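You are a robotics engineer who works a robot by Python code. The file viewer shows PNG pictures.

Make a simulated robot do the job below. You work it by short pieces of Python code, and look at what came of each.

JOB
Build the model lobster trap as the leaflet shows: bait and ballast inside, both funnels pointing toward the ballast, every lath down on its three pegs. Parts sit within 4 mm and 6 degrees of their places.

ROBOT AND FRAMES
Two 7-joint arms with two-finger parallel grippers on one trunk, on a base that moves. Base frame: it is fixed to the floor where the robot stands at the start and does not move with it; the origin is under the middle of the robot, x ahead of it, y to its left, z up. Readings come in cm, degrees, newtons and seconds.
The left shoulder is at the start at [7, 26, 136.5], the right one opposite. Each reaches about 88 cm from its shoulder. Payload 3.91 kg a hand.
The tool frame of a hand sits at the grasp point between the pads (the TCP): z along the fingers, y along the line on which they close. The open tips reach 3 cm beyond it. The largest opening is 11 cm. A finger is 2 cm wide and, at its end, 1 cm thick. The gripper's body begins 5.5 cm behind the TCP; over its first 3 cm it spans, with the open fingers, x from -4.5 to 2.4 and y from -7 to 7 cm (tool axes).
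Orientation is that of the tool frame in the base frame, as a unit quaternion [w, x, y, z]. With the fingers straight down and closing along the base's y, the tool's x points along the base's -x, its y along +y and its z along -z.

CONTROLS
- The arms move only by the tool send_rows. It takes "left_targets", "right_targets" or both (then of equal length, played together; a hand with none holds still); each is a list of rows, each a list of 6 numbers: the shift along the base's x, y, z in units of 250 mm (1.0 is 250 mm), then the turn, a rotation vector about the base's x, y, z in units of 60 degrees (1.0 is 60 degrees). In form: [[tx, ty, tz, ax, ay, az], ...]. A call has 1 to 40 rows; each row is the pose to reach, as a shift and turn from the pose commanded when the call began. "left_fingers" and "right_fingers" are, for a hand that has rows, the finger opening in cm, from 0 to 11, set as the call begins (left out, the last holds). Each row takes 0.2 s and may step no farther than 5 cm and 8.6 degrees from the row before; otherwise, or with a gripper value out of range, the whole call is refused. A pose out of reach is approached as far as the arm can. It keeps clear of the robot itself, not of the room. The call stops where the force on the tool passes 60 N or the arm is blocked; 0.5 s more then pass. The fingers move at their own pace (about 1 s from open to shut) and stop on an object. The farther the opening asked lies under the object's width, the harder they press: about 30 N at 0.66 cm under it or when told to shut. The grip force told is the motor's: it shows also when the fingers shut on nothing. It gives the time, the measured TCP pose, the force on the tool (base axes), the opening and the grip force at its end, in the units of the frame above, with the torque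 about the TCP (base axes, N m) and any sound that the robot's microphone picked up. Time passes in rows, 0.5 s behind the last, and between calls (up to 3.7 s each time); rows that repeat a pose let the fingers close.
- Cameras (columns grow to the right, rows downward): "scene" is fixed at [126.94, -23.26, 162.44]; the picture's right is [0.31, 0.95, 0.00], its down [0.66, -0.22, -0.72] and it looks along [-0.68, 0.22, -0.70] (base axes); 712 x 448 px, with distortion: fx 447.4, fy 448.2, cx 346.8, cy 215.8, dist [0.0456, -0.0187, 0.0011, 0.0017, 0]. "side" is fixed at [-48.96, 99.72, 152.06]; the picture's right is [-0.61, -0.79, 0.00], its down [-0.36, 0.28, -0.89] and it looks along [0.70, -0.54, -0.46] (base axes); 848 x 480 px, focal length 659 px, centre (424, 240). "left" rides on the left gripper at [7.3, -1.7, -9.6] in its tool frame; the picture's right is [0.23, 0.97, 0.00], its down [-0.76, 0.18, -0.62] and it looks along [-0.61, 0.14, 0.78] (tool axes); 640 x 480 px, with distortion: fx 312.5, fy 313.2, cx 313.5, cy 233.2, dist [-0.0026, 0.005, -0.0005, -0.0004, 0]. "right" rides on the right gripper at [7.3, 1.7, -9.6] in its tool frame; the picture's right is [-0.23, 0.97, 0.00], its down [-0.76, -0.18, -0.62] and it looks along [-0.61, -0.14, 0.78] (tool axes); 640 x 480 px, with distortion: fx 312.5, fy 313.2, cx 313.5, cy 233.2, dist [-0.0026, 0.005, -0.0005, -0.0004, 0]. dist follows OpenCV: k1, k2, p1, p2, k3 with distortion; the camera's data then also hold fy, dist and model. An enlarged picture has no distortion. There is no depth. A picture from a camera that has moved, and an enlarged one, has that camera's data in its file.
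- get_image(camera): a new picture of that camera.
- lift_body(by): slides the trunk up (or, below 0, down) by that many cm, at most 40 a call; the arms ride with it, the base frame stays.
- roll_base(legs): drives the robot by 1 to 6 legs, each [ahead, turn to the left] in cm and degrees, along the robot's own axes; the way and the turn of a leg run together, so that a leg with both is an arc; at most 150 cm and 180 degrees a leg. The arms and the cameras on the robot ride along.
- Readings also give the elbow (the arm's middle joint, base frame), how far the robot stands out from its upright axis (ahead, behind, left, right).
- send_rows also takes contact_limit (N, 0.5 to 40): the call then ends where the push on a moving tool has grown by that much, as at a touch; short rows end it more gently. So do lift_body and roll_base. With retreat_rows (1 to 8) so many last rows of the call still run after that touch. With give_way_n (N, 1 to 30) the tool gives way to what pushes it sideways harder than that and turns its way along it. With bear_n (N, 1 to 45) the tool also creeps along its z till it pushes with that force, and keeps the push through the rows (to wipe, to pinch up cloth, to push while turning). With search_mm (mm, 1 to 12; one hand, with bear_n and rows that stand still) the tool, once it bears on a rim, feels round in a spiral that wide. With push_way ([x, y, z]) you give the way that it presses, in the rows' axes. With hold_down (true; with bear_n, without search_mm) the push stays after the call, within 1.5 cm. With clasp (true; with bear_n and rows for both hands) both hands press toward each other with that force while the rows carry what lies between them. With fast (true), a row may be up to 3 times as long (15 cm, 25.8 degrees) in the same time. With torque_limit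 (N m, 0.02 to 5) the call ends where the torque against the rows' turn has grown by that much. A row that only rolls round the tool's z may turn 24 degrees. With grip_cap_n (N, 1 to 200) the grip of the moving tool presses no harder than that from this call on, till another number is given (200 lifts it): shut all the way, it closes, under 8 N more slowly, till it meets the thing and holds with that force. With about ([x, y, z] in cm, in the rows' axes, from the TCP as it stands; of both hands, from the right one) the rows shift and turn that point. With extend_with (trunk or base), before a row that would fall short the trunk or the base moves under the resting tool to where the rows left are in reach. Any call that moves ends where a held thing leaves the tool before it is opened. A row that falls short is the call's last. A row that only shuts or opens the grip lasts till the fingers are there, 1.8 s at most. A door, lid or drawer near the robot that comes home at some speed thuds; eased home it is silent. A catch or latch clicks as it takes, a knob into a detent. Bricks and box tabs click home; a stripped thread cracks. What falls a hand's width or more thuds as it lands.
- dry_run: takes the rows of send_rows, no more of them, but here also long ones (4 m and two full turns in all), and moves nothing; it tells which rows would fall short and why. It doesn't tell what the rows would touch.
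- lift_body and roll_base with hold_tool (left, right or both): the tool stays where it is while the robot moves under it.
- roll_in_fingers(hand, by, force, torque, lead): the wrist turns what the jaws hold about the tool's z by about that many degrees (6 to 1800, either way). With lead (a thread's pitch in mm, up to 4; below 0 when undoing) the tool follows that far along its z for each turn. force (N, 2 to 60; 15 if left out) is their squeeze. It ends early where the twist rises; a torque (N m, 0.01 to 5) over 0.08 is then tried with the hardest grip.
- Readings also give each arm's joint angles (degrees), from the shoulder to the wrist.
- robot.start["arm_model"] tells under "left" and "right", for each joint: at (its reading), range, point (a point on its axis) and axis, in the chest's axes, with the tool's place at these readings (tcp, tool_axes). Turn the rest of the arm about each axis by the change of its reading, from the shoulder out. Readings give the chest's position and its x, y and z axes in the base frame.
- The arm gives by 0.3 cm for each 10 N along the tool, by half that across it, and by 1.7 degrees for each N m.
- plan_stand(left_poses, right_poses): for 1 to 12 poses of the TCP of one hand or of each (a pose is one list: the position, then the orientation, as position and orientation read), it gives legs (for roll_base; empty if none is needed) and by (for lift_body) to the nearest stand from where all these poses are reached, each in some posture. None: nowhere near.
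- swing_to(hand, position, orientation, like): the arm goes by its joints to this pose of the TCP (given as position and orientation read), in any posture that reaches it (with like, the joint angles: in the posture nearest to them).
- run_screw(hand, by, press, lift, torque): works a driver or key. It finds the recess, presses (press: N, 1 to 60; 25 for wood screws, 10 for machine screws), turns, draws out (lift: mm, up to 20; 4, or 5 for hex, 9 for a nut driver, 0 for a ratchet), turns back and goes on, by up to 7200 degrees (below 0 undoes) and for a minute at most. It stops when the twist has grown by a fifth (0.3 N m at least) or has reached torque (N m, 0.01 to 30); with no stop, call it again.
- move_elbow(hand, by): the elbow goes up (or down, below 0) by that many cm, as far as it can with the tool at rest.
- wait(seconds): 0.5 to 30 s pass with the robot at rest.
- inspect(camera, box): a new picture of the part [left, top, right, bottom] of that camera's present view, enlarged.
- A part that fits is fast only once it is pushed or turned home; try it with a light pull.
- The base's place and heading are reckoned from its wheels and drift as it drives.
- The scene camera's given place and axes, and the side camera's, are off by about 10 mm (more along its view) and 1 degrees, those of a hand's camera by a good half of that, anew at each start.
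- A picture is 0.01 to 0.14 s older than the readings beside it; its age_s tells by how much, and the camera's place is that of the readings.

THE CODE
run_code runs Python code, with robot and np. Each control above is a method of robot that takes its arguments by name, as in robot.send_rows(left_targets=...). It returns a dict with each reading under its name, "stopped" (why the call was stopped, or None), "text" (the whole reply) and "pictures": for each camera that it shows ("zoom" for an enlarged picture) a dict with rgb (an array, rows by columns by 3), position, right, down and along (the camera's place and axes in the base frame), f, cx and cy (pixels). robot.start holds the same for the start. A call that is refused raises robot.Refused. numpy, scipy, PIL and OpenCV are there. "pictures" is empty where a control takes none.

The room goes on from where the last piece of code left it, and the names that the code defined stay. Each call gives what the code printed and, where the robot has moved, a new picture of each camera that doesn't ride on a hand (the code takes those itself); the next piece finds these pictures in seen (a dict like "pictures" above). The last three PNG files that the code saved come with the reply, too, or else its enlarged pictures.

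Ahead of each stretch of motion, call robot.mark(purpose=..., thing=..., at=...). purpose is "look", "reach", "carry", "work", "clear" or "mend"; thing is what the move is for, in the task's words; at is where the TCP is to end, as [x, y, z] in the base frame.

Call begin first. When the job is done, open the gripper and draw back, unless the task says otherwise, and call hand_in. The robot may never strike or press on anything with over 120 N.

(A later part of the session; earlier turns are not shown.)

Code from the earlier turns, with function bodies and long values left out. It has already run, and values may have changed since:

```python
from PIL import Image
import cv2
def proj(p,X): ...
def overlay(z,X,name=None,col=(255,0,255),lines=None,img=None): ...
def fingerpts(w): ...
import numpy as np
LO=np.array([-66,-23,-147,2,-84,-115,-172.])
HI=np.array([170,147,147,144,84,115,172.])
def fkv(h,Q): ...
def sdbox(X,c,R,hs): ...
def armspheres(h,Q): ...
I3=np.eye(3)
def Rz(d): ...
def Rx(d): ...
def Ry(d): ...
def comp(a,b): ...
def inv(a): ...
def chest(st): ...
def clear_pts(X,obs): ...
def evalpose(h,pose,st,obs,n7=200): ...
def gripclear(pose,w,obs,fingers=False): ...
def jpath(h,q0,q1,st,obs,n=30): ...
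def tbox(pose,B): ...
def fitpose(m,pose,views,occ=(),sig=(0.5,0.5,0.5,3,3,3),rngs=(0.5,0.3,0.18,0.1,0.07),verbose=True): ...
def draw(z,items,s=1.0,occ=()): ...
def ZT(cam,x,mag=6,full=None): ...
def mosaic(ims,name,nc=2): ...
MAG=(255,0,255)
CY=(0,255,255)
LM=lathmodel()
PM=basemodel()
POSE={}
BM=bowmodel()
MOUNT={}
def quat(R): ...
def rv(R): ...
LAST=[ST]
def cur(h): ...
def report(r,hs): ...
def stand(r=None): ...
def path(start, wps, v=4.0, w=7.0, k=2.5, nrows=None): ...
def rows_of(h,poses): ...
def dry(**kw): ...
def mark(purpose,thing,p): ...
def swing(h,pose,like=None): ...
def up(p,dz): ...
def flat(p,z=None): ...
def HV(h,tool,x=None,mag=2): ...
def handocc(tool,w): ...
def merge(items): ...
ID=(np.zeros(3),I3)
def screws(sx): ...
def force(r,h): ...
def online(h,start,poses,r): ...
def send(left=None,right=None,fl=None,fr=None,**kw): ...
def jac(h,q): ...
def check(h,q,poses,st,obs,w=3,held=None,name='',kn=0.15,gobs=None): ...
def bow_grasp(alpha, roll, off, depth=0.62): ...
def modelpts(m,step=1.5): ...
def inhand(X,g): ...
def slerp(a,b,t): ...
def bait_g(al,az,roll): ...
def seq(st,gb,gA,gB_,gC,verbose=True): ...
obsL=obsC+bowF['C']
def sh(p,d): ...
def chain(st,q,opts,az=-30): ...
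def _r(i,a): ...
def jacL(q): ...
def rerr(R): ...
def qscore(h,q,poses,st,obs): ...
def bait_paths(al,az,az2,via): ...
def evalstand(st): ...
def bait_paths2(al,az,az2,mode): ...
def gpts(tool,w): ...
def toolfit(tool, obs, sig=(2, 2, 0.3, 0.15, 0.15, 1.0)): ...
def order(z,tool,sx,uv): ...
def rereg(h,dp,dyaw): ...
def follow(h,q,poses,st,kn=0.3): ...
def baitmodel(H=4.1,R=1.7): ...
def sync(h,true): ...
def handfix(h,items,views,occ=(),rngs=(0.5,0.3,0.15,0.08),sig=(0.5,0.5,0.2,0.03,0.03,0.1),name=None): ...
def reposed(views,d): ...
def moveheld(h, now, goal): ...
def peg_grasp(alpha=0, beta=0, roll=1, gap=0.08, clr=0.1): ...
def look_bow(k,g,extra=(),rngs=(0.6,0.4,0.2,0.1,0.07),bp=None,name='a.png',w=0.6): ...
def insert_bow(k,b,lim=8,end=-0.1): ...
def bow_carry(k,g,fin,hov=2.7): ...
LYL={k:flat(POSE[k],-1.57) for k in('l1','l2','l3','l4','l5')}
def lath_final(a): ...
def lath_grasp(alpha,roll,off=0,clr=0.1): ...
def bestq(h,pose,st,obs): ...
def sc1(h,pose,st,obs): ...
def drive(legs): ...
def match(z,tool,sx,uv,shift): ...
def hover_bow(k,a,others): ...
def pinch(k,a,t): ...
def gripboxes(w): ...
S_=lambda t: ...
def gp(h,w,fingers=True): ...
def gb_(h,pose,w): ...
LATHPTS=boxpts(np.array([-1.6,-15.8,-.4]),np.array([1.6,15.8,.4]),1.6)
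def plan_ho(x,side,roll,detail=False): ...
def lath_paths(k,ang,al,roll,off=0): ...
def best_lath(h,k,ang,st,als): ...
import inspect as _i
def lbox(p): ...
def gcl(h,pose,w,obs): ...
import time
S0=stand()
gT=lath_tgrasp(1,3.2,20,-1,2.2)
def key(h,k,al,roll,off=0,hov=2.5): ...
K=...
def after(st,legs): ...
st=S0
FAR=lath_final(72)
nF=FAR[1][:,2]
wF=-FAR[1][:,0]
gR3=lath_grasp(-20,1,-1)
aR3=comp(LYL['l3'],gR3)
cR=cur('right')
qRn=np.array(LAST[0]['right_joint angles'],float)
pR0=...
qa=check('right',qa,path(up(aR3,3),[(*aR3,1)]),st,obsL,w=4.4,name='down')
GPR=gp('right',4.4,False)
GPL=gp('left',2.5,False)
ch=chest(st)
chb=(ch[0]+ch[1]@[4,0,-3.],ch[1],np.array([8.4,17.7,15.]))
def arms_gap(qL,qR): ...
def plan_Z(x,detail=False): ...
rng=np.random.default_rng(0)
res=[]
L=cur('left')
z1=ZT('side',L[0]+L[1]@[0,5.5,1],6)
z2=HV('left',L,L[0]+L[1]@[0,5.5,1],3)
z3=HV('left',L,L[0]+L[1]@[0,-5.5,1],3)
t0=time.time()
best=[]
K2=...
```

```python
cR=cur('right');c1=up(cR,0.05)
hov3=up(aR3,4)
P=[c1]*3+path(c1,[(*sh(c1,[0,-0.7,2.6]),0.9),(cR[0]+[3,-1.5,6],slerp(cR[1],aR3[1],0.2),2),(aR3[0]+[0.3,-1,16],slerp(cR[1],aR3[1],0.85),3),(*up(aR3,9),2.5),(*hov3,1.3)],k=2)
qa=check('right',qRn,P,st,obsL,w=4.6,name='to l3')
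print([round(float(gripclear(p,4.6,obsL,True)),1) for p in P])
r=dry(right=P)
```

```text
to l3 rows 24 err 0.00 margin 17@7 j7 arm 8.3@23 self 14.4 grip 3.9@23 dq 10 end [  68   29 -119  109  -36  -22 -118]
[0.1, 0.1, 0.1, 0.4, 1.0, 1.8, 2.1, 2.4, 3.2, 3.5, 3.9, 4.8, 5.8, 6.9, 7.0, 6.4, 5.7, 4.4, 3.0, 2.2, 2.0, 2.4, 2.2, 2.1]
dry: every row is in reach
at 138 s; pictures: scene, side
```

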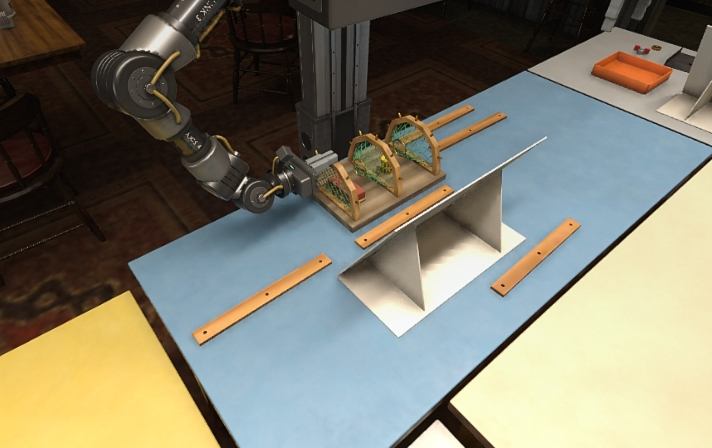

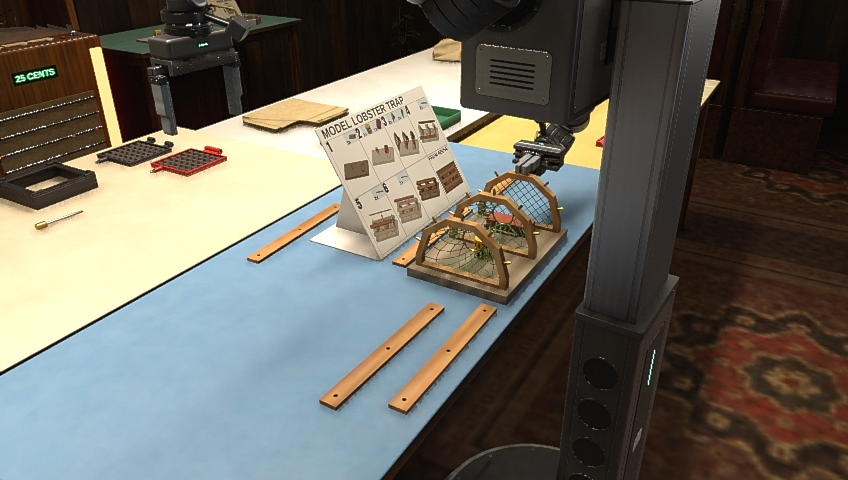

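```python
c2=sh(c1,[0,-0.7,2.6])
mark('clear','bow',c2[0])
r=send(right=[c1]*3+path(c1,[(*c2,0.9)],k=1),fr=4.6)
P=path(c2,[(cR[0]+[3,-1.5,6.5],slerp(cR[1],aR3[1],0.2),2.5),(aR3[0]+[1.0,-1,16],slerp(cR[1],aR3[1],0.85),3),(*sh(aR3,[0.9,0,9]),2.2),(*hov3,1.3)],k=2)
print([round(float(gripclear(p,4.6,obsL,True)),1) for p in P])
mark('reach','lath',aR3[0])
r=send(right=P)
tool=cur('right')
V=[HV('right',tool),HV('right',tool,LYL['l3'][0],2)]
Image.fromarray(np.hstack([draw(z,[(LM,LYL['l3'],MAG),(PM,ID,CY)]+[(BM,POSE[k],CY) for k in 'ABC']) for z in V])).save('a.png')
```

```text
t=140.6 stopped=None
 right at [ -0.47 -16.72  15.84] off [-0.53  0.38  0.11] [0.23 0.02 0.23] F [ 0.22  0.02 -0.6 ] M [-0.01  0.02 -0.03] w 4.59 g 0.2
   q [41.2, 67.5, -118.5, 104.1, 12.2, 56.2, -155.6] elbow [ -6.92 -50.5   42.44] 
 chest [17.74, 15.83, 142.14] {"right joints allow a turn about the tool's z of": [340.0, -20.0]}
[2.3, 2.8, 3.8, 4.0, 4.8, 5.6, 6.4, 7.7, 7.2, 6.8, 6.1, 4.8, 3.3, 2.6, 2.3, 2.5, 2.2, 2.1]
t=144.6 stopped=None
 right at [14.4  -3.66  5.4 ] off [-0.5   0.3   0.11] [-0.14  0.01 -0.06] F [ 0.26 -0.43 -0.9 ] M [-0.01  0.03 -0.03] w 4.59 g 0.1
   q [68.3, 29.2, -119.6, 109.9, -36.2, -23.1, -117.2] elbow [ 15.3  -33.59  41.69] 
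 chest [17.78, 15.82, 141.99] {"right joints allow a turn about the tool's z of": [300.0, -60.0]}
at 145 s; pictures: scene, side, a.png
```

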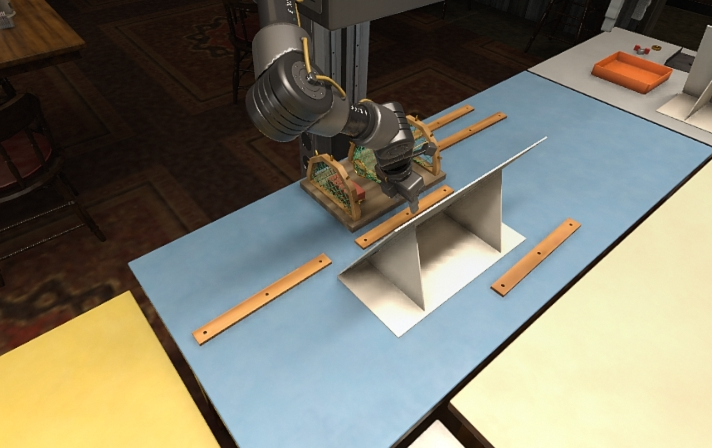

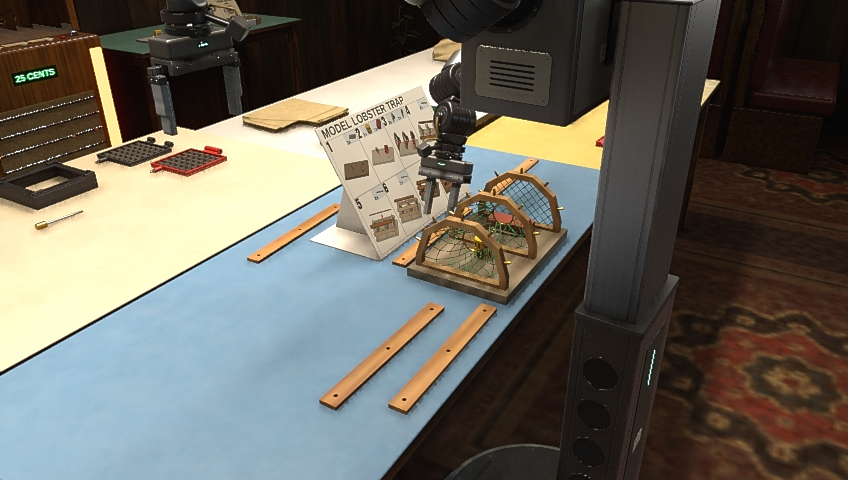

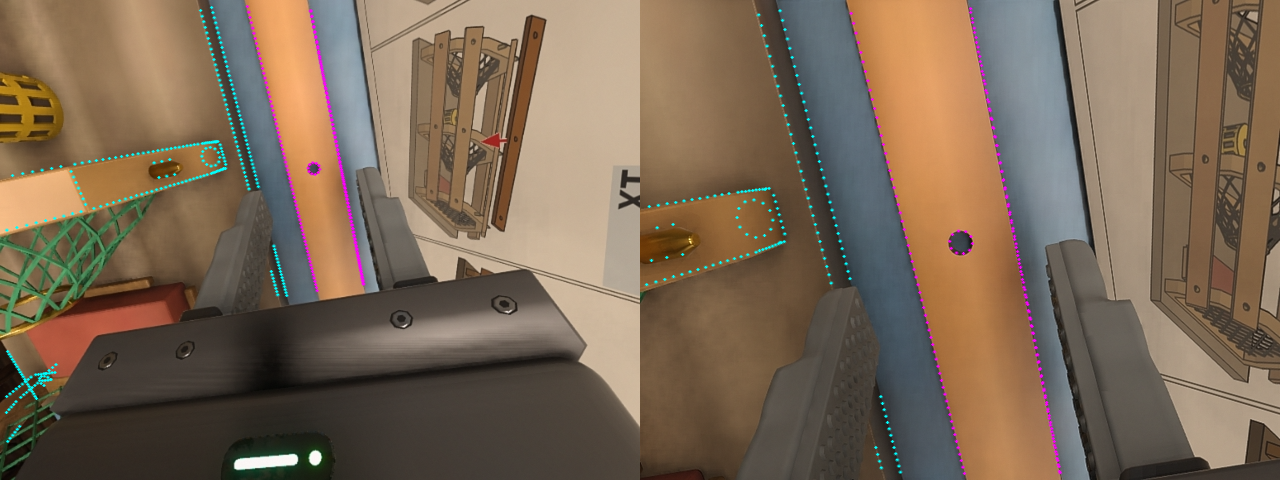

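```python
t=handfix('right',[(LM,LYL['l3']),(PM,ID),(BM,POSE['B'])],V,sig=(0.5,0.5,0.3,0.3,0.3,0.5),name='a.png')
ho=handocc(tool,4.6)+gb_('right',tool,4.6)
Vc=[ZT('scene',[0,-14,6],5),ZT('side',[0,-14,8],6)]
pc=fitpose(BM,POSE['C'],Vc,occ=ho+tbox(POSE['B'],BM['B'])+tbox(POSE['A'],BM['B']),rngs=(0.3,0.15,0.08));print(pc[0],rv(pc[1]@POSE['C'][1].T))
mosaic([draw(z,[(BM,pc,MAG)]) for z in Vc],'b.png')
```

```text
fit d [-0.04 -0.06 -0.1   0.41  0.59  0.12] sd [0.01 0.02 0.02 0.12 0.1  0.05] inl ['288/338', '223/244']
right true-cmd [-0.02  0.07  0.22] [-0.41 -0.59 -0.12]
fit d [-0.03  0.01 -0.01  0.09 -0.06  0.16] sd [0.01 0.01 0.01 0.09 0.07 0.05] inl ['341/509', '273/431']
[ -0.01 -14.01   0.02] [ 0.09 -0.06  0.16]
at 145 s; pictures: a.png, b.png
```

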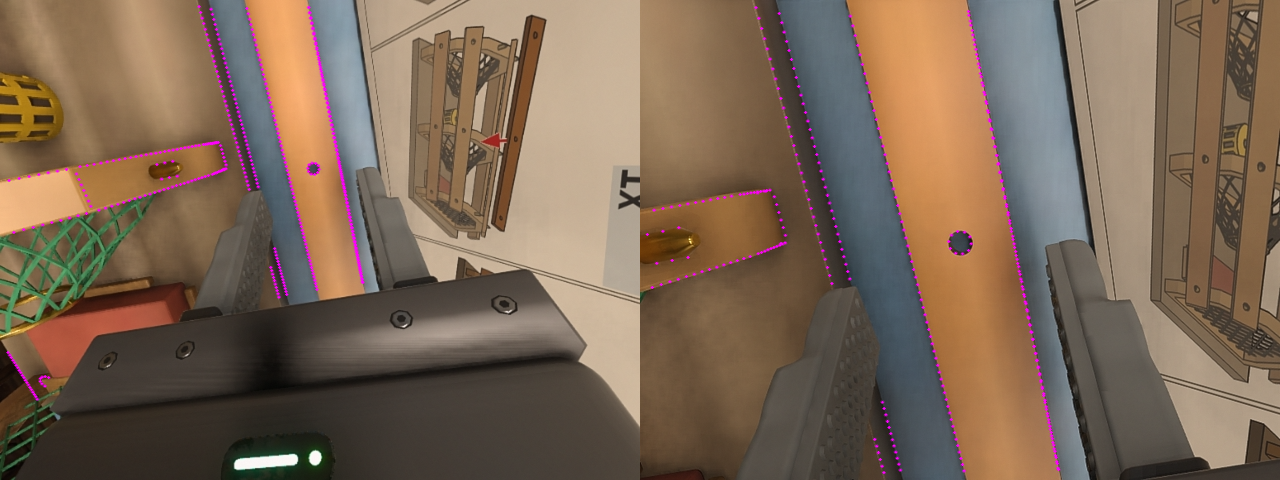

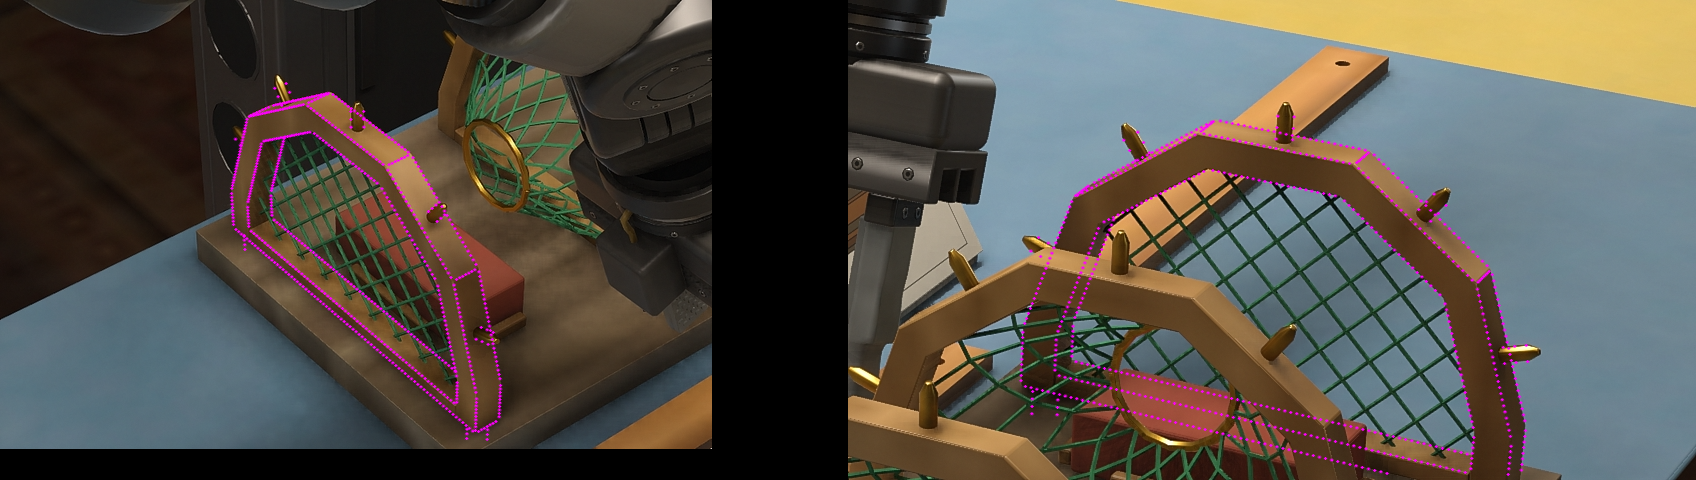

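```python
sync('right',sh(cur('right'),[-0.02,0.05,0.1]))
r=send(right=path(cur('right'),[(*up(aR3,1),1.0),(*aR3,0.5)],k=1),contact_limit=6)
if not r['stopped']:
    r=send(right=[cur('right')]*2,fr=0)
tool=cur('right')
V=[HV('right',tool),HV('right',tool,LYL['l3'][0],3)]
Image.fromarray(np.hstack([draw(z,[(LM,LYL['l3'],MAG),(PM,ID,CY)]+[(BM,POSE[k],CY) for k in 'ABC']) for z in V])).save('a.png')
```

```text
t=146.8 stopped=None
 right at [14.36 -3.6   1.22] off [-0.53  0.35 -0.07] [-0.14  0.01 -0.06] F [ 0.26 -0.43  0.2 ] M [0.   0.03 0.01] w 4.59 g 0.1
   q [63.6, 27.8, -120.2, 102.9, -32.1, -22.1, -122.7] elbow [ 14.69 -32.45  39.42] 
 chest [17.78, 15.81, 141.99] {"right joints allow a turn about the tool's z of": [320.0, -60.0]}
t=147.8 stopped=None
 right at [14.38 -3.59  1.21] off [-0.52  0.37 -0.08] [-0.04  0.07 -0.04] F [-0.11 -0.28  0.8 ] M [ 0.01  0.03 -0.01] w 3.11 g 30.2
   q [63.6, 27.8, -120.2, 102.9, -32.2, -22.1, -122.7] elbow [ 14.69 -32.45  39.42] 
 chest [17.77, 15.81, 141.99] {'left_mean force': [0.18, -0.15, -0.34], 'right_mean force': [-0.04, -0.44, 1.06], "right joints allow a turn about the tool's z of": [320.0, -60.0]}
at 148 s; pictures: scene, side, a.png
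```

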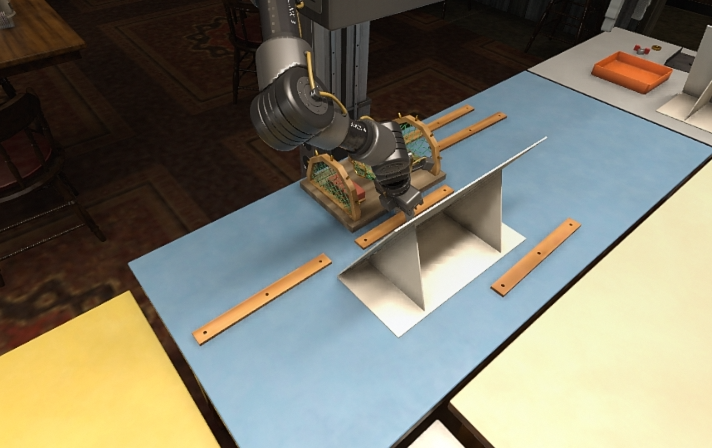

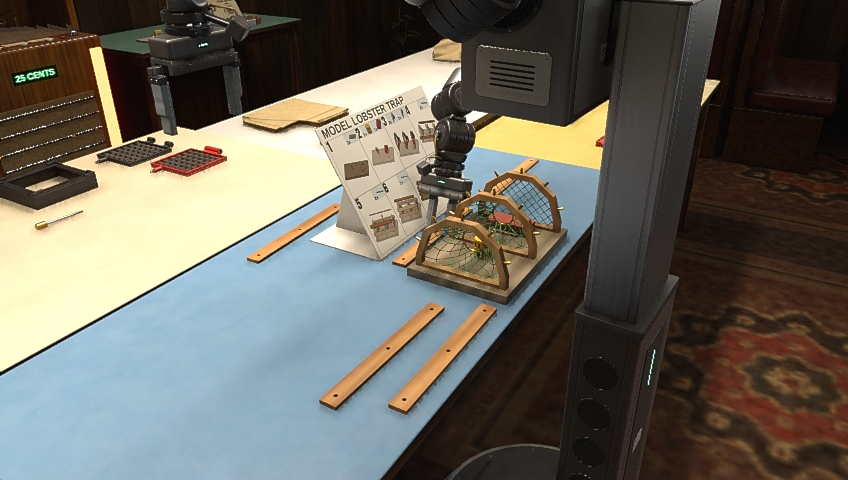

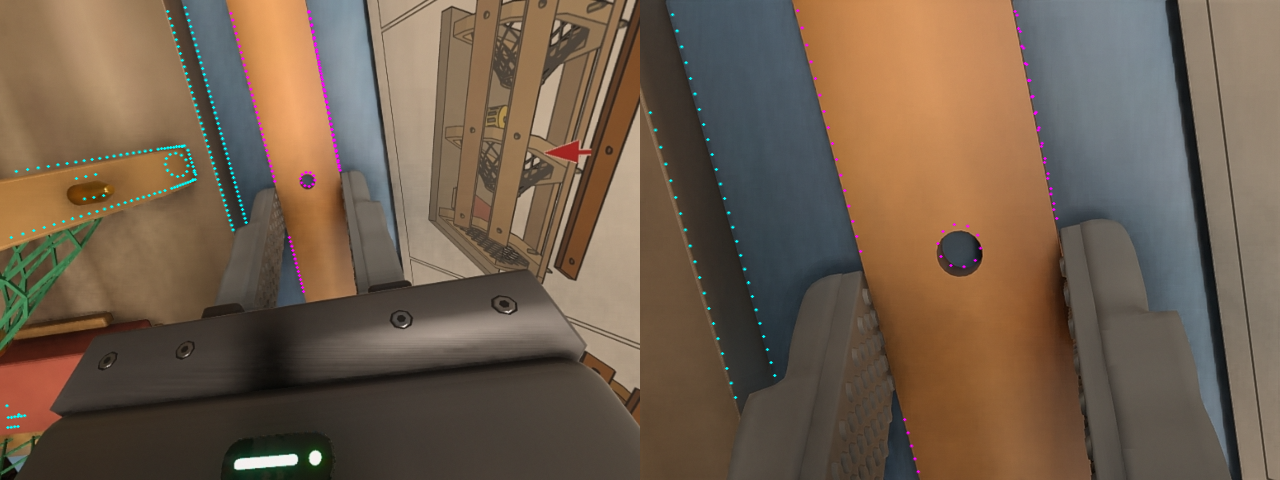

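```python
t=handfix('right',[(LM,LYL['l3']),(PM,ID),(BM,POSE['B'])],V,sig=(0.5,0.5,0.3,0.3,0.3,0.5))
sync('right',(t[0],cur('right')[1]));gR=comp(inv(LYL['l3']),cur('right'));print('in hand',gR[0]-gR3[0])
xH=[19,1,29,-29,70,-3];H=(np.array(xH[:3],float),Rz(xH[3])@Rx(xH[5])@Ry(xH[4]));hR=comp(H,gR);hL=comp(H,gT)
a=cur('right');qR=np.array(LAST[0]['right_joint angles'],float)
PR=path(a,[(*up(a,1.5),1),(*sh(a,[0.9,0,8]),2),(a[0]+[1.5,0,17],slerp(a[1],hR[1],0.15),3),hR],k=2)
q1=check('right',qR,PR,st,obsL,w=3.2,held=inhand(LATHPTS,gR),name='lift')
print([round(float(clear_pts(inhand(LATHPTS,gR)@p[1].T+p[0],obsL+[chb]).min()),1) for p in PR]);print([round(float(gripclear(p,3.2,obsL+[chb],True)),1) for p in PR])
dry(right=PR)
qLn=np.array(LAST[0]['left_joint angles'],float)
for back,sv,sz in((8,0,0),(10,4,0),(8,12,0),(8,22,2),(6,30,4)):
    pre=sh(hL,-hL[1][:,2]*back+[0,sv,sz]);Q,m,cl=evalpose('left',pre,st,obsL,400);k=(Q[:,1]<90)&(Q[:,2]<30)
    if not k.any(): print(back,sv,'none');continue
    best=None
    for q in Q[k][::3]:
        s,qe=qscore('left',q,path(pre,[sh(hL,-hL[1][:,2]*4),hL],k=1),st,obsL)
        if best is None or s>best[0]: best=(s,q,qe)
    print(back,sv,np.round(pre[0]),round(best[0],1),np.round(best[1]),np.round(best[2]),jpath('left',qLn,best[1],st,obsL+[lbox(H)]))
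```

```text
fit d [-0.01 -0.16  0.1   0.3   1.12  0.14] sd [0.02 0.03 0.06 0.26 0.4  0.13] inl ['170/197', '72/74']
right true-cmd [-0.02  0.14  0.1 ] [-0.3  -1.12 -0.14]
in hand [-0.01  0.14  0.1 ]
lift rows 20 err 0.00 margin 26@8 j4 arm 6.4@0 self 13.7 grip 2.1@0 dq 8 held 2.1@2 end [ 79  33 -99  92 -51  58 -68]
[0.3, 1.0, 2.1, 3.2, 3.1, 3.4, 4.5, 6.4, 7.5, 8.1, 8.6, 8.4, 8.2, 7.9, 7.6, 7.4, 7.1, 6.8, 6.6, 6.5]
[0.5, 1.2, 1.5, 2.8, 2.9, 3.3, 4.8, 6.8, 7.7, 8.0, 7.6, 7.2, 6.9, 6.3, 5.9, 5.5, 5.2, 5.1, 5.0, 5.0]
dry: every row is in reach
8 0 [20.  9. 38.] 4.8 [ 99.  21. -90. 130. -62.  -9. -99.] [  90.   14.  -95.  122.  -59.  -18. -106.] {'dev': np.float64(8.8), 'zmin': np.float64(30.5), 'zmax': np.float64(40.2), 'cl': np.float64(16.5), 'sc': np.float64(13.6), 'tilt': 48}
10 4 [20. 14. 40.] 3.2 [ 132.   18. -135.  136.  -17.   -6. -102.] [ 117.    2. -134.  123.  -16.  -14. -100.] {'dev': np.float64(5.6), 'zmin': np.float64(34.0), 'zmax': np.float64(40.9), 'cl': np.float64(18.2), 'sc': np.float64(10.6), 'tilt': 64}
8 12 [20. 21. 38.] 1.9 [ 132.   28. -144.  139.  -16.   -5. -114.] [ 116.    3. -132.  123.  -17.  -14. -100.] {'dev': np.float64(7.4), 'zmin': np.float64(32.8), 'zmax': np.float64(40.3), 'cl': np.float64(18.9), 'sc': np.float64(13.2), 'tilt': 60}
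8 22 [20. 31. 40.] 1.3 [ 138.   51. -144.  140.  -30.    7. -127.] [ 113.    6. -127.  123.  -24.  -15. -101.] {'dev': np.float64(9.5), 'zmin': np.float64(34.2), 'zmax': np.float64(41.2), 'cl': np.float64(27.1), 'sc': np.float64(16.3), 'tilt': 51}
6 30 [20. 38. 40.] 1.4 [ 131.   70. -125.  136.  -53.   17. -138.] [ 106.   10. -117.  123.  -35.  -15. -103.] {'dev': np.float64(12.9), 'zmin': np.float64(35.7), 'zmax': np.float64(42.6), 'cl': np.float64(34.5), 'sc': np.float64(16.3), 'tilt': 41}
at 148 s; pictures: scene, side
```

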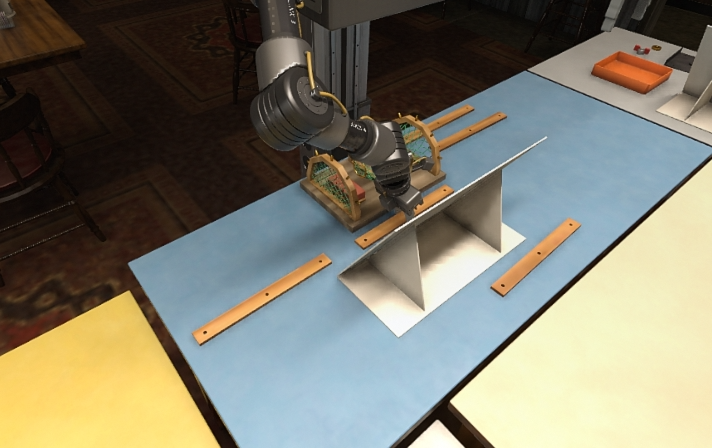

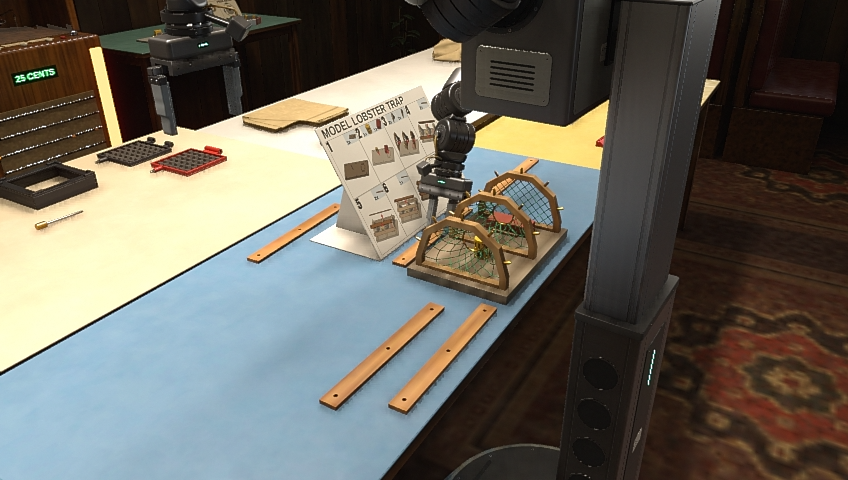

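```python
pre=sh(hL,-hL[1][:,2]*8);qpre=np.array([99,21,-90,130,-62,-9,-99.])
Qs=qLn+(qpre-qLn)*np.linspace(0,1,21)[:,None];p,R,*_=fkv('left',Qs);c=chest(st)
GL11=gp('left',11,True)
for i in range(0,21,2):
    ps=comp(c,(p[i],R[i]));X=GL11@ps[1].T+ps[0]
    print(np.round(ps[0]),np.round(ps[1][:,2],2),'obs',round(float(clear_pts(X,obsL).min()),1),'chest',round(float(sdbox(X,*chb).min()),1),'right',round(float(clear_pts(X,gb_('right',cur('right'),3.2)).min()),1))
BL=gb_('left',pre,11)
print([round(float(clear_pts(np.vstack([gp('right',3.2),inhand(LATHPTS,gR)])@p[1].T+p[0],BL).min()),1) for p in PR])
Qf,_=follow('right',qR,PR,st);print([round(float(arms_gap(qpre,q)),1) for q in Qf[::3]])
```

```text
[26. 49. 39.] [-0.  0. -1.] obs 30.8 chest 28.7 right 45.7
[24. 55. 40.] [ 0.11 -0.07 -0.99] obs 37.4 chest 33.2 right 51.4
[22. 57. 38.] [ 0.19 -0.17 -0.97] obs 36.8 chest 34.3 right 53.2
[21. 56. 35.] [ 0.25 -0.31 -0.92] obs 33.6 chest 33.0 right 51.6
[22. 51. 32.] [ 0.28 -0.45 -0.85] obs 29.7 chest 31.4 right 47.4
[24. 44. 31.] [ 0.27 -0.58 -0.77] obs 26.5 chest 30.0 right 41.5
[25. 35. 31.] [ 0.22 -0.68 -0.7 ] obs 17.5 chest 28.2 right 33.5
[25. 26. 33.] [ 0.14 -0.72 -0.68] obs 14.0 chest 26.8 right 26.6
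[24. 18. 36.] [ 0.06 -0.71 -0.7 ] obs 8.7 chest 24.8 right 22.6
[22. 12. 37.] [ 0.04 -0.63 -0.78] obs 10.8 chest 22.3 right 20.3
[20.  9. 38.] [ 0.11 -0.5  -0.86] obs 14.4 chest 20.6 right 19.0
[18.6, 18.0, 16.8, 15.3, 13.8, 12.2, 10.6, 8.9, 7.0, 5.8, 5.1, 5.0, 5.4, 6.0, 6.7, 7.6, 7.6, 7.2, 7.1, 7.1]
[30.1, 27.7, 24.1, 22.6, 23.9, 25.3, 26.5]
at 148 s; pictures: none, as the robot has not moved
```

```python
mark('carry','lath',hR[0]);r=send(right=PR)
obsH=obsL+[lbox(H)]+gb_('right',hR,3.2)
hov=sh(hL,-hL[1][:,2]*5);out=[]
for d in([6,12,1],[10,14,1],[12,18,1],[14,22,1],[8,10,2]):
    pre=sh(hL,-hL[1][:,2]*8+d);Q,m,cl=evalpose('left',pre,st,obsL,400);k=(Q[:,1]<90)&(Q[:,2]<30);best=None
    for q in Q[k][::2]:
        P=path(pre,[sh(hL,-hL[1][:,2]*8),hL],k=1)+path(hL,[sh(comp(FAR,gT),nF*3+wF*10),comp(FAR,gT)],k=2)
        s,qe=qscore('left',q,P,st,obsL)
        if best is None or s>best[0]: best=(s,q,qe)
    Qs=qLn+(best[1]-qLn)*np.linspace(0,1,21)[:,None];p,R,*_=fkv('left',Qs)
    cl=min(clear_pts(GL11@comp(c,(p[i],R[i]))[1].T+comp(c,(p[i],R[i]))[0],obsH).min() for i in range(21))
    print(d,np.round(pre[0]),round(best[0],1),np.round(best[1]),np.round(best[2]),jpath('left',qLn,best[1],st,obsH),round(cl,1));out.append((pre,best[1]))
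tool=cur('right');Hn=comp(tool,inv(gR))
VH=[ZT('scene',Hn[0],3),ZT('side',Hn[0],4),HV('right',tool)]
mosaic([draw(z,[(LM,Hn,MAG)],occ=gb_('right',tool,3.2)[:2]) for z in VH],'a.png')
```

```text
t=152.1 stopped=None
 right at [20.16 -1.92 29.94] off [-0.38  0.02 -0.18] [ 0.22  0.26 -0.01] F [ 0.33 -0.24 -0.5 ] M [-0.03 -0.03  0.  ] w 3.11 g 30.1
   q [78.8, 33.8, -98.6, 92.7, -50.1, 57.3, -67.5] elbow [ 16.23 -36.34  49.38] 
 chest [17.76, 15.84, 142.25] {"right joints allow a turn about the tool's z of": [250.0, -130.0]}
[6, 12, 1] [26. 21. 39.] 1.6 [  89.   41.  -75.  127.  -72.    3. -121.] [  65.   -6. -123.  111.  -55.  -58.  -73.] {'dev': np.float64(7.6), 'zmin': np.float64(32.3), 'zmax': np.float64(40.8), 'cl': np.float64(21.7), 'sc': np.float64(16.3), 'tilt': 40} 9.4
[10, 14, 1] [30. 23. 39.] 2.9 [ 104.   43.  -99.  119.  -55.    8. -129.] [  68.   -8. -127.  111.  -52.  -57.  -70.] {'dev': np.float64(7.2), 'zmin': np.float64(32.2), 'zmax': np.float64(41.1), 'cl': np.float64(22.7), 'sc': np.float64(16.3), 'tilt': 45} 9.2
[12, 18, 1] [32. 27. 39.] 3.2 [  99.   48.  -92.  114.  -62.   12. -138.] [  66.   -7. -125.  111.  -54.  -58.  -72.] {'dev': np.float64(7.1), 'zmin': np.float64(32.3), 'zmax': np.float64(41.4), 'cl': np.float64(25.4), 'sc': np.float64(16.3), 'tilt': 42} 12.7
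[14, 22, 1] [34. 31. 39.] 3.0 [ 104.   51. -101.  109.  -58.   17. -144.] [  68.   -8. -127.  111.  -52.  -57.  -70.] {'dev': np.float64(7.3), 'zmin': np.float64(32.2), 'zmax': np.float64(41.6), 'cl': np.float64(28.5), 'sc': np.float64(16.3), 'tilt': 43} 15.9
[8, 10, 2] [28. 19. 40.] 3.3 [ 102.   38.  -92.  122.  -59.    5. -121.] [  67.   -7. -125.  111.  -53.  -58.  -71.] {'dev': np.float64(7.0), 'zmin': np.float64(32.5), 'zmax': np.float64(40.9), 'cl': np.float64(21.4), 'sc': np.float64(16.3), 'tilt': 45} 7.9
at 152 s; pictures: scene, side, a.png
```

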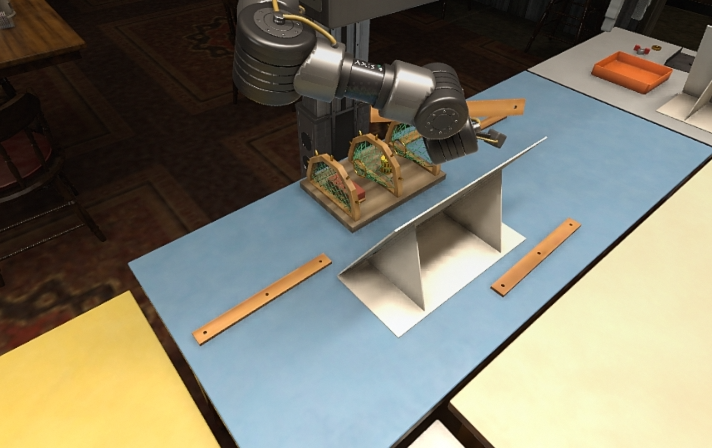

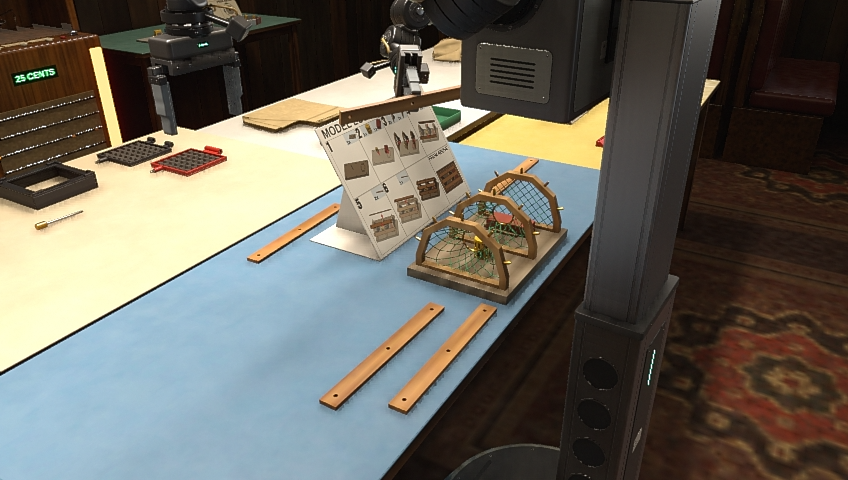

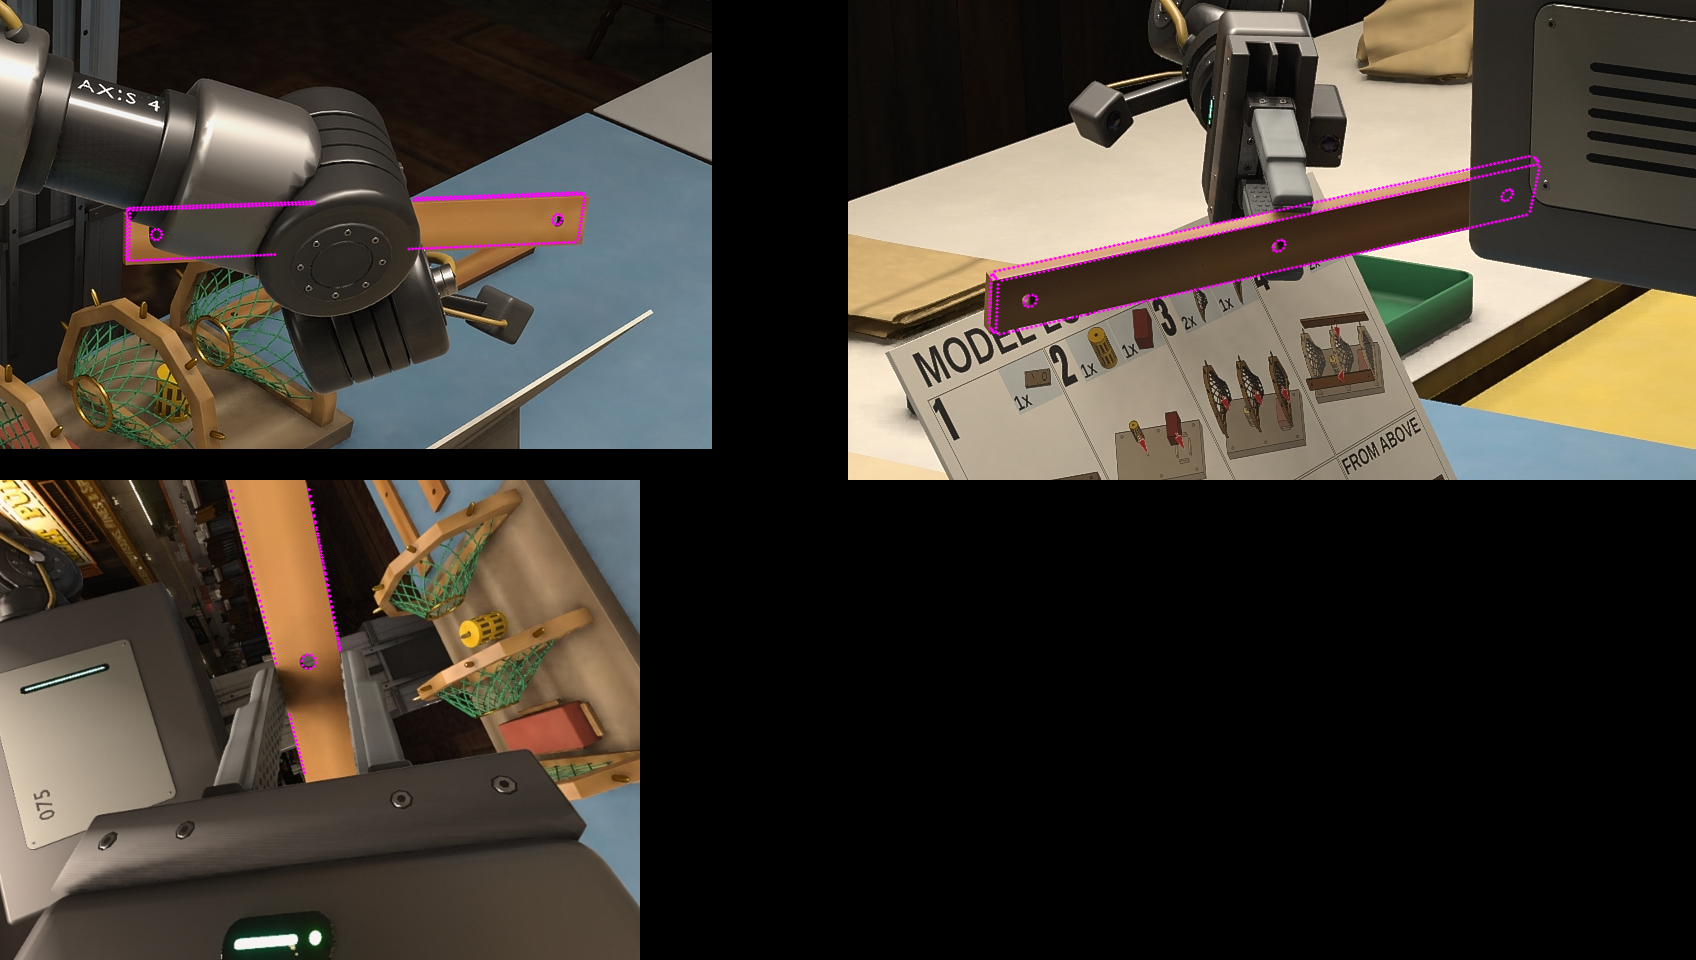

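```python
def armboxes(h,q,st,shrink=1.0):
    C,r=armspheres(h,np.array(q,float));c=chest(st);W=C[0]@c[1].T+c[0];return [(w,I3,np.ones(3)*ri*shrink) for w,ri in zip(W,r)]
occH=armboxes('right',LAST[0]['right_joint angles'],st,0.9)+[(chb[0],chb[1],chb[2]+1)]+handocc(tool,3.2)
Hm=fitpose(LM,Hn,VH[:2],occ=occH,rngs=(0.5,0.3,0.15,0.08),sig=(0.5,0.5,0.5,1,1,1))
pre,qpre=out[2]
mark('reach','lath',hL[0])
r=swing('left',pre,qpre)
hL=comp(Hm,gT);hov=sh(hL,-hL[1][:,2]*5)
PL=path(cur('left'),[(*sh(hL,-hL[1][:,2]*8.5),3.5),(*hov,1.5)],k=2)
qL=np.array(LAST[0]['left_joint angles'],float)
check('left',qL,PL,st,obsL,w=3.5,name='to hover');print([round(float(clear_pts(GL11@p[1].T+p[0],obsH).min()),1) for p in PL]);dry(left=PL)
```

```text
fit d [-0.    0.18  0.01 -0.55 -0.74 -1.32] sd [0.11 0.06 0.04 0.24 0.26 0.47] inl ['40/81', '248/270']
t=158.0 stopped=None
 left at [31.85 26.98 38.73] off [ 0.16 -0.13 -0.04] [0.06 0.07 0.14] F [-1.02 -1.21  1.1 ] M [ 0.02  0.   -0.02] w 10.99 g 0.0
   q [99.3, 47.7, -91.4, 113.9, -62.1, 11.8, -137.3] elbow [16.91 60.54 60.42] 
 chest [17.68, 15.84, 141.81] 
to hover rows 11 err 0.00 margin 13@6 j4 arm 23.6@10 self 13.5 grip 17.4@10 dq 6 end [  95   19  -92  128  -60  -13 -103]
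[12.4, 10.7, 8.7, 7.6, 7.1, 7.2, 7.2, 6.8, 6.1, 5.6, 5.5]
dry: every row is in reach
at 158 s; pictures: scene, side
```

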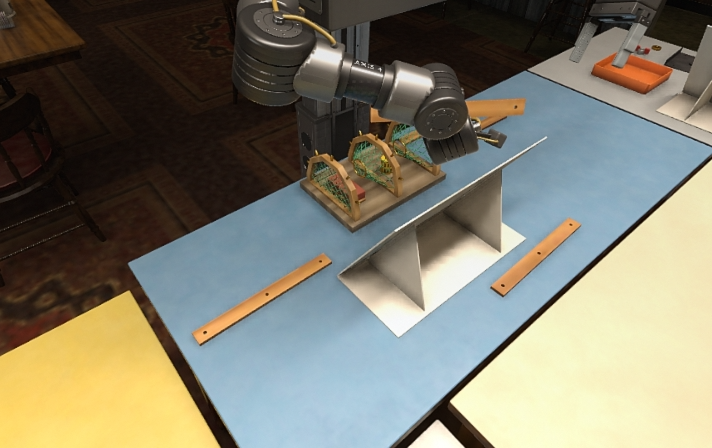

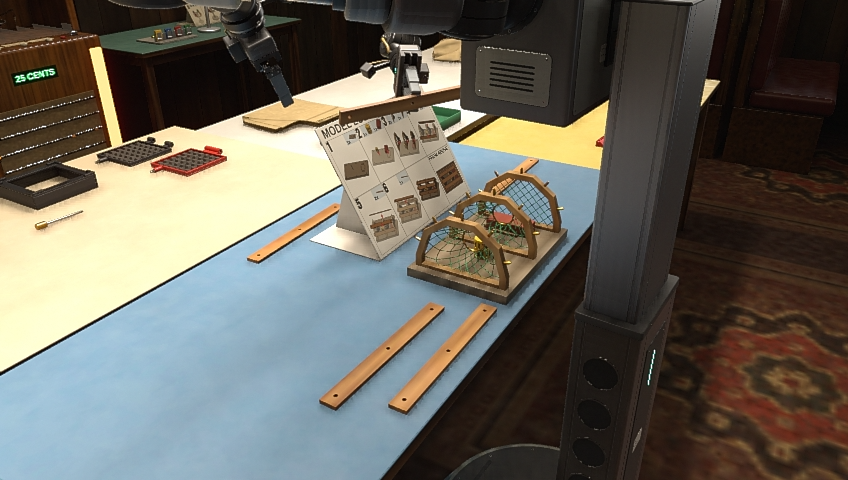

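```python
r=send(left=PL,fl=3.5)
tL=cur('left');tR=cur('right')
VL=[HV('left',tL),HV('left',tL,Hm[0]+Hm[1]@[0,2,0],2)]
VF=[ZT('scene',Hm[0]+[2,4,3],4),ZT('side',Hm[0]+[0,0,3],4),HV('right',tR)]
ims=[draw(z,[(LM,Hm,MAG),(PM,ID,CY)]+[(BM,POSE[k],CY) for k in 'ABC']) for z in VL]
ims+=[overlay(z,gpts(tL,3.5),col=(0,255,0),img=draw(z,[(LM,Hm,MAG)])) for z in VF]
mosaic(ims[:2],'a.png');mosaic(ims[2:],'b.png')
```

```text
t=160.6 stopped=None
 left at [19.99  7.89 35.13] off [-0.07  0.05 -0.01] [ 0.1  -0.1   0.14] F [ 0.5  -0.09  0.2 ] M [-0.01 -0.02 -0.04] w 3.48 g 0.1
   q [95.0, 18.8, -91.3, 128.3, -61.4, -13.0, -102.7] elbow [25.04 43.64 59.42] 
 chest [17.7, 15.77, 141.96] {"left joints allow a turn about the tool's z of": [70.0, -270.0]}
at 161 s; pictures: scene, side, a.png, b.png
```

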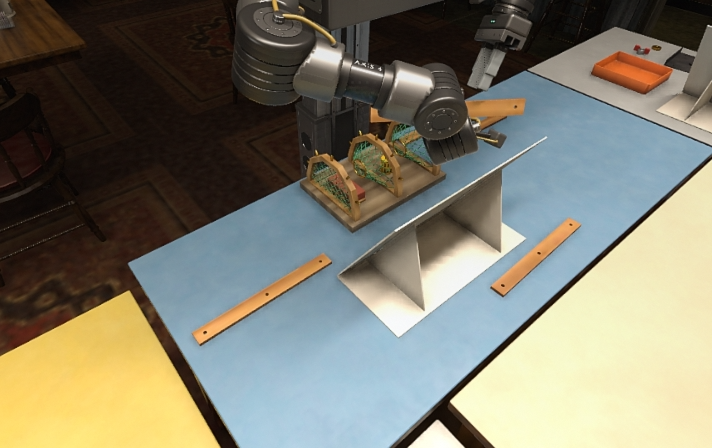

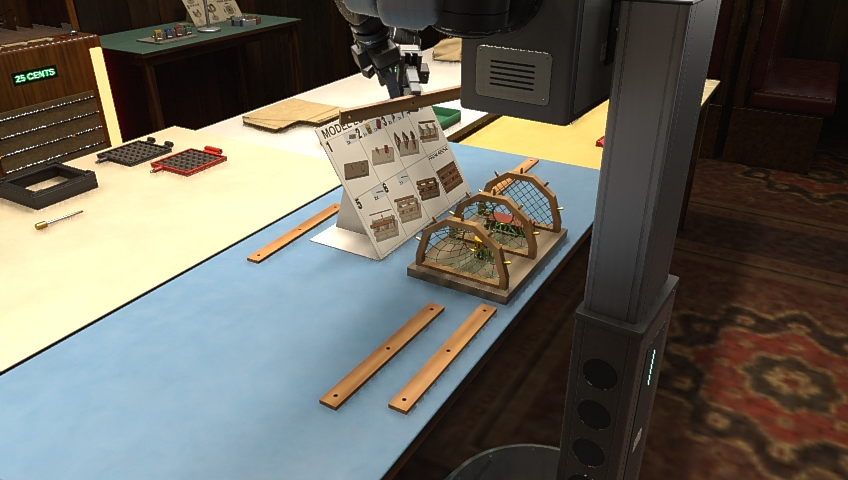

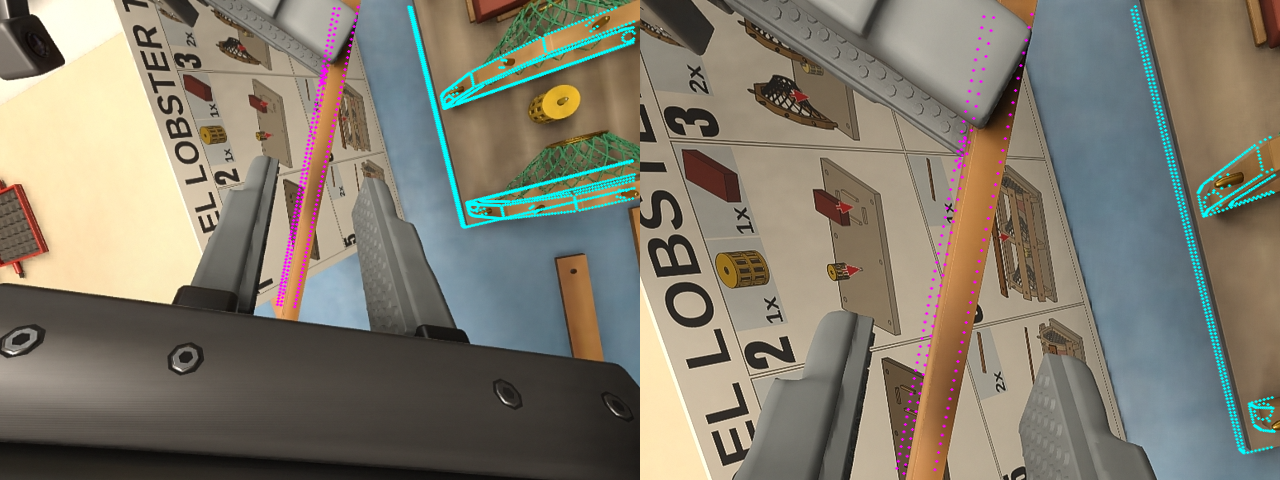

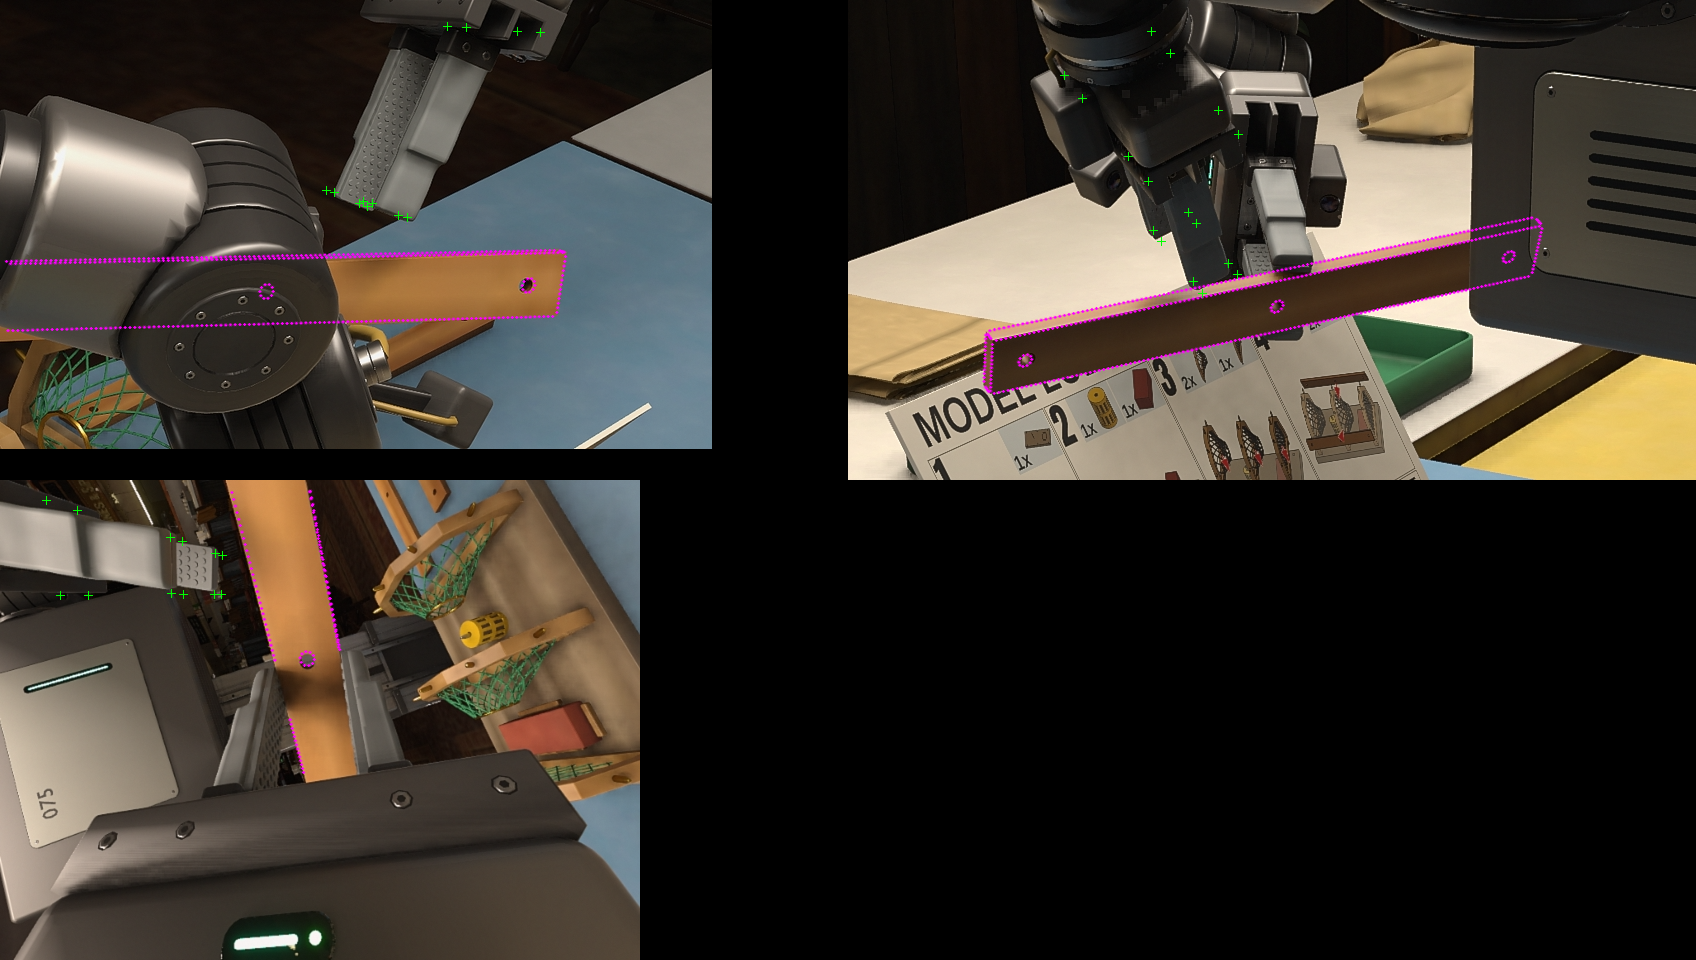

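```python
print(MOUNT['left'][0],np.round(MOUNT['left'][1].T,3).tolist());print(MOUNT['right'][0],np.round(MOUNT['right'][1].T,3).tolist())
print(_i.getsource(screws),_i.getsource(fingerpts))
z=VL[0];im=cv2.resize(z['rgb'],None,fx=2,fy=2,interpolation=cv2.INTER_CUBIC)
for u,v in (proj(z,gpts(tL,3.48))+0.5)*2-0.5: cv2.drawMarker(im,(int(round(u)),int(round(v))),(0,255,0),cv2.MARKER_CROSS,11,1)
Image.fromarray(im).save('a.png')
occR=gb_('right',tR,3.2)
t=handfix('left',[(PM,ID),(BM,POSE['A']),(BM,POSE['B']),(LM,Hm),(LM,LYL['l2'])],VL,occ=occR,rngs=(0.8,0.5,0.3,0.15,0.08),sig=(0.7,0.7,0.5,0.7,0.7,0.7),name='b.png')
```

```text
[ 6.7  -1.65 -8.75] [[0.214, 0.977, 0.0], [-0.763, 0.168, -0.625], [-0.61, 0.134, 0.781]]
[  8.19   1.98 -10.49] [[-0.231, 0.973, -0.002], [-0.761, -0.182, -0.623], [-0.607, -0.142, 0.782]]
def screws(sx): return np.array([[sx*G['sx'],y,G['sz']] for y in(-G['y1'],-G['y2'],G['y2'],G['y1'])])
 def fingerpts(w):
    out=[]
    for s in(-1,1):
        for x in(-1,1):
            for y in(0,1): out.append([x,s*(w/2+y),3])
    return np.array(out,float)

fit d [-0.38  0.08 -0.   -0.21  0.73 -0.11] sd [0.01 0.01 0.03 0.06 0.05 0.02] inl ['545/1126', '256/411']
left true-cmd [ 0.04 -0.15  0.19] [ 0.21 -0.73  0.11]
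at 161 s; pictures: a.png, b.png
```

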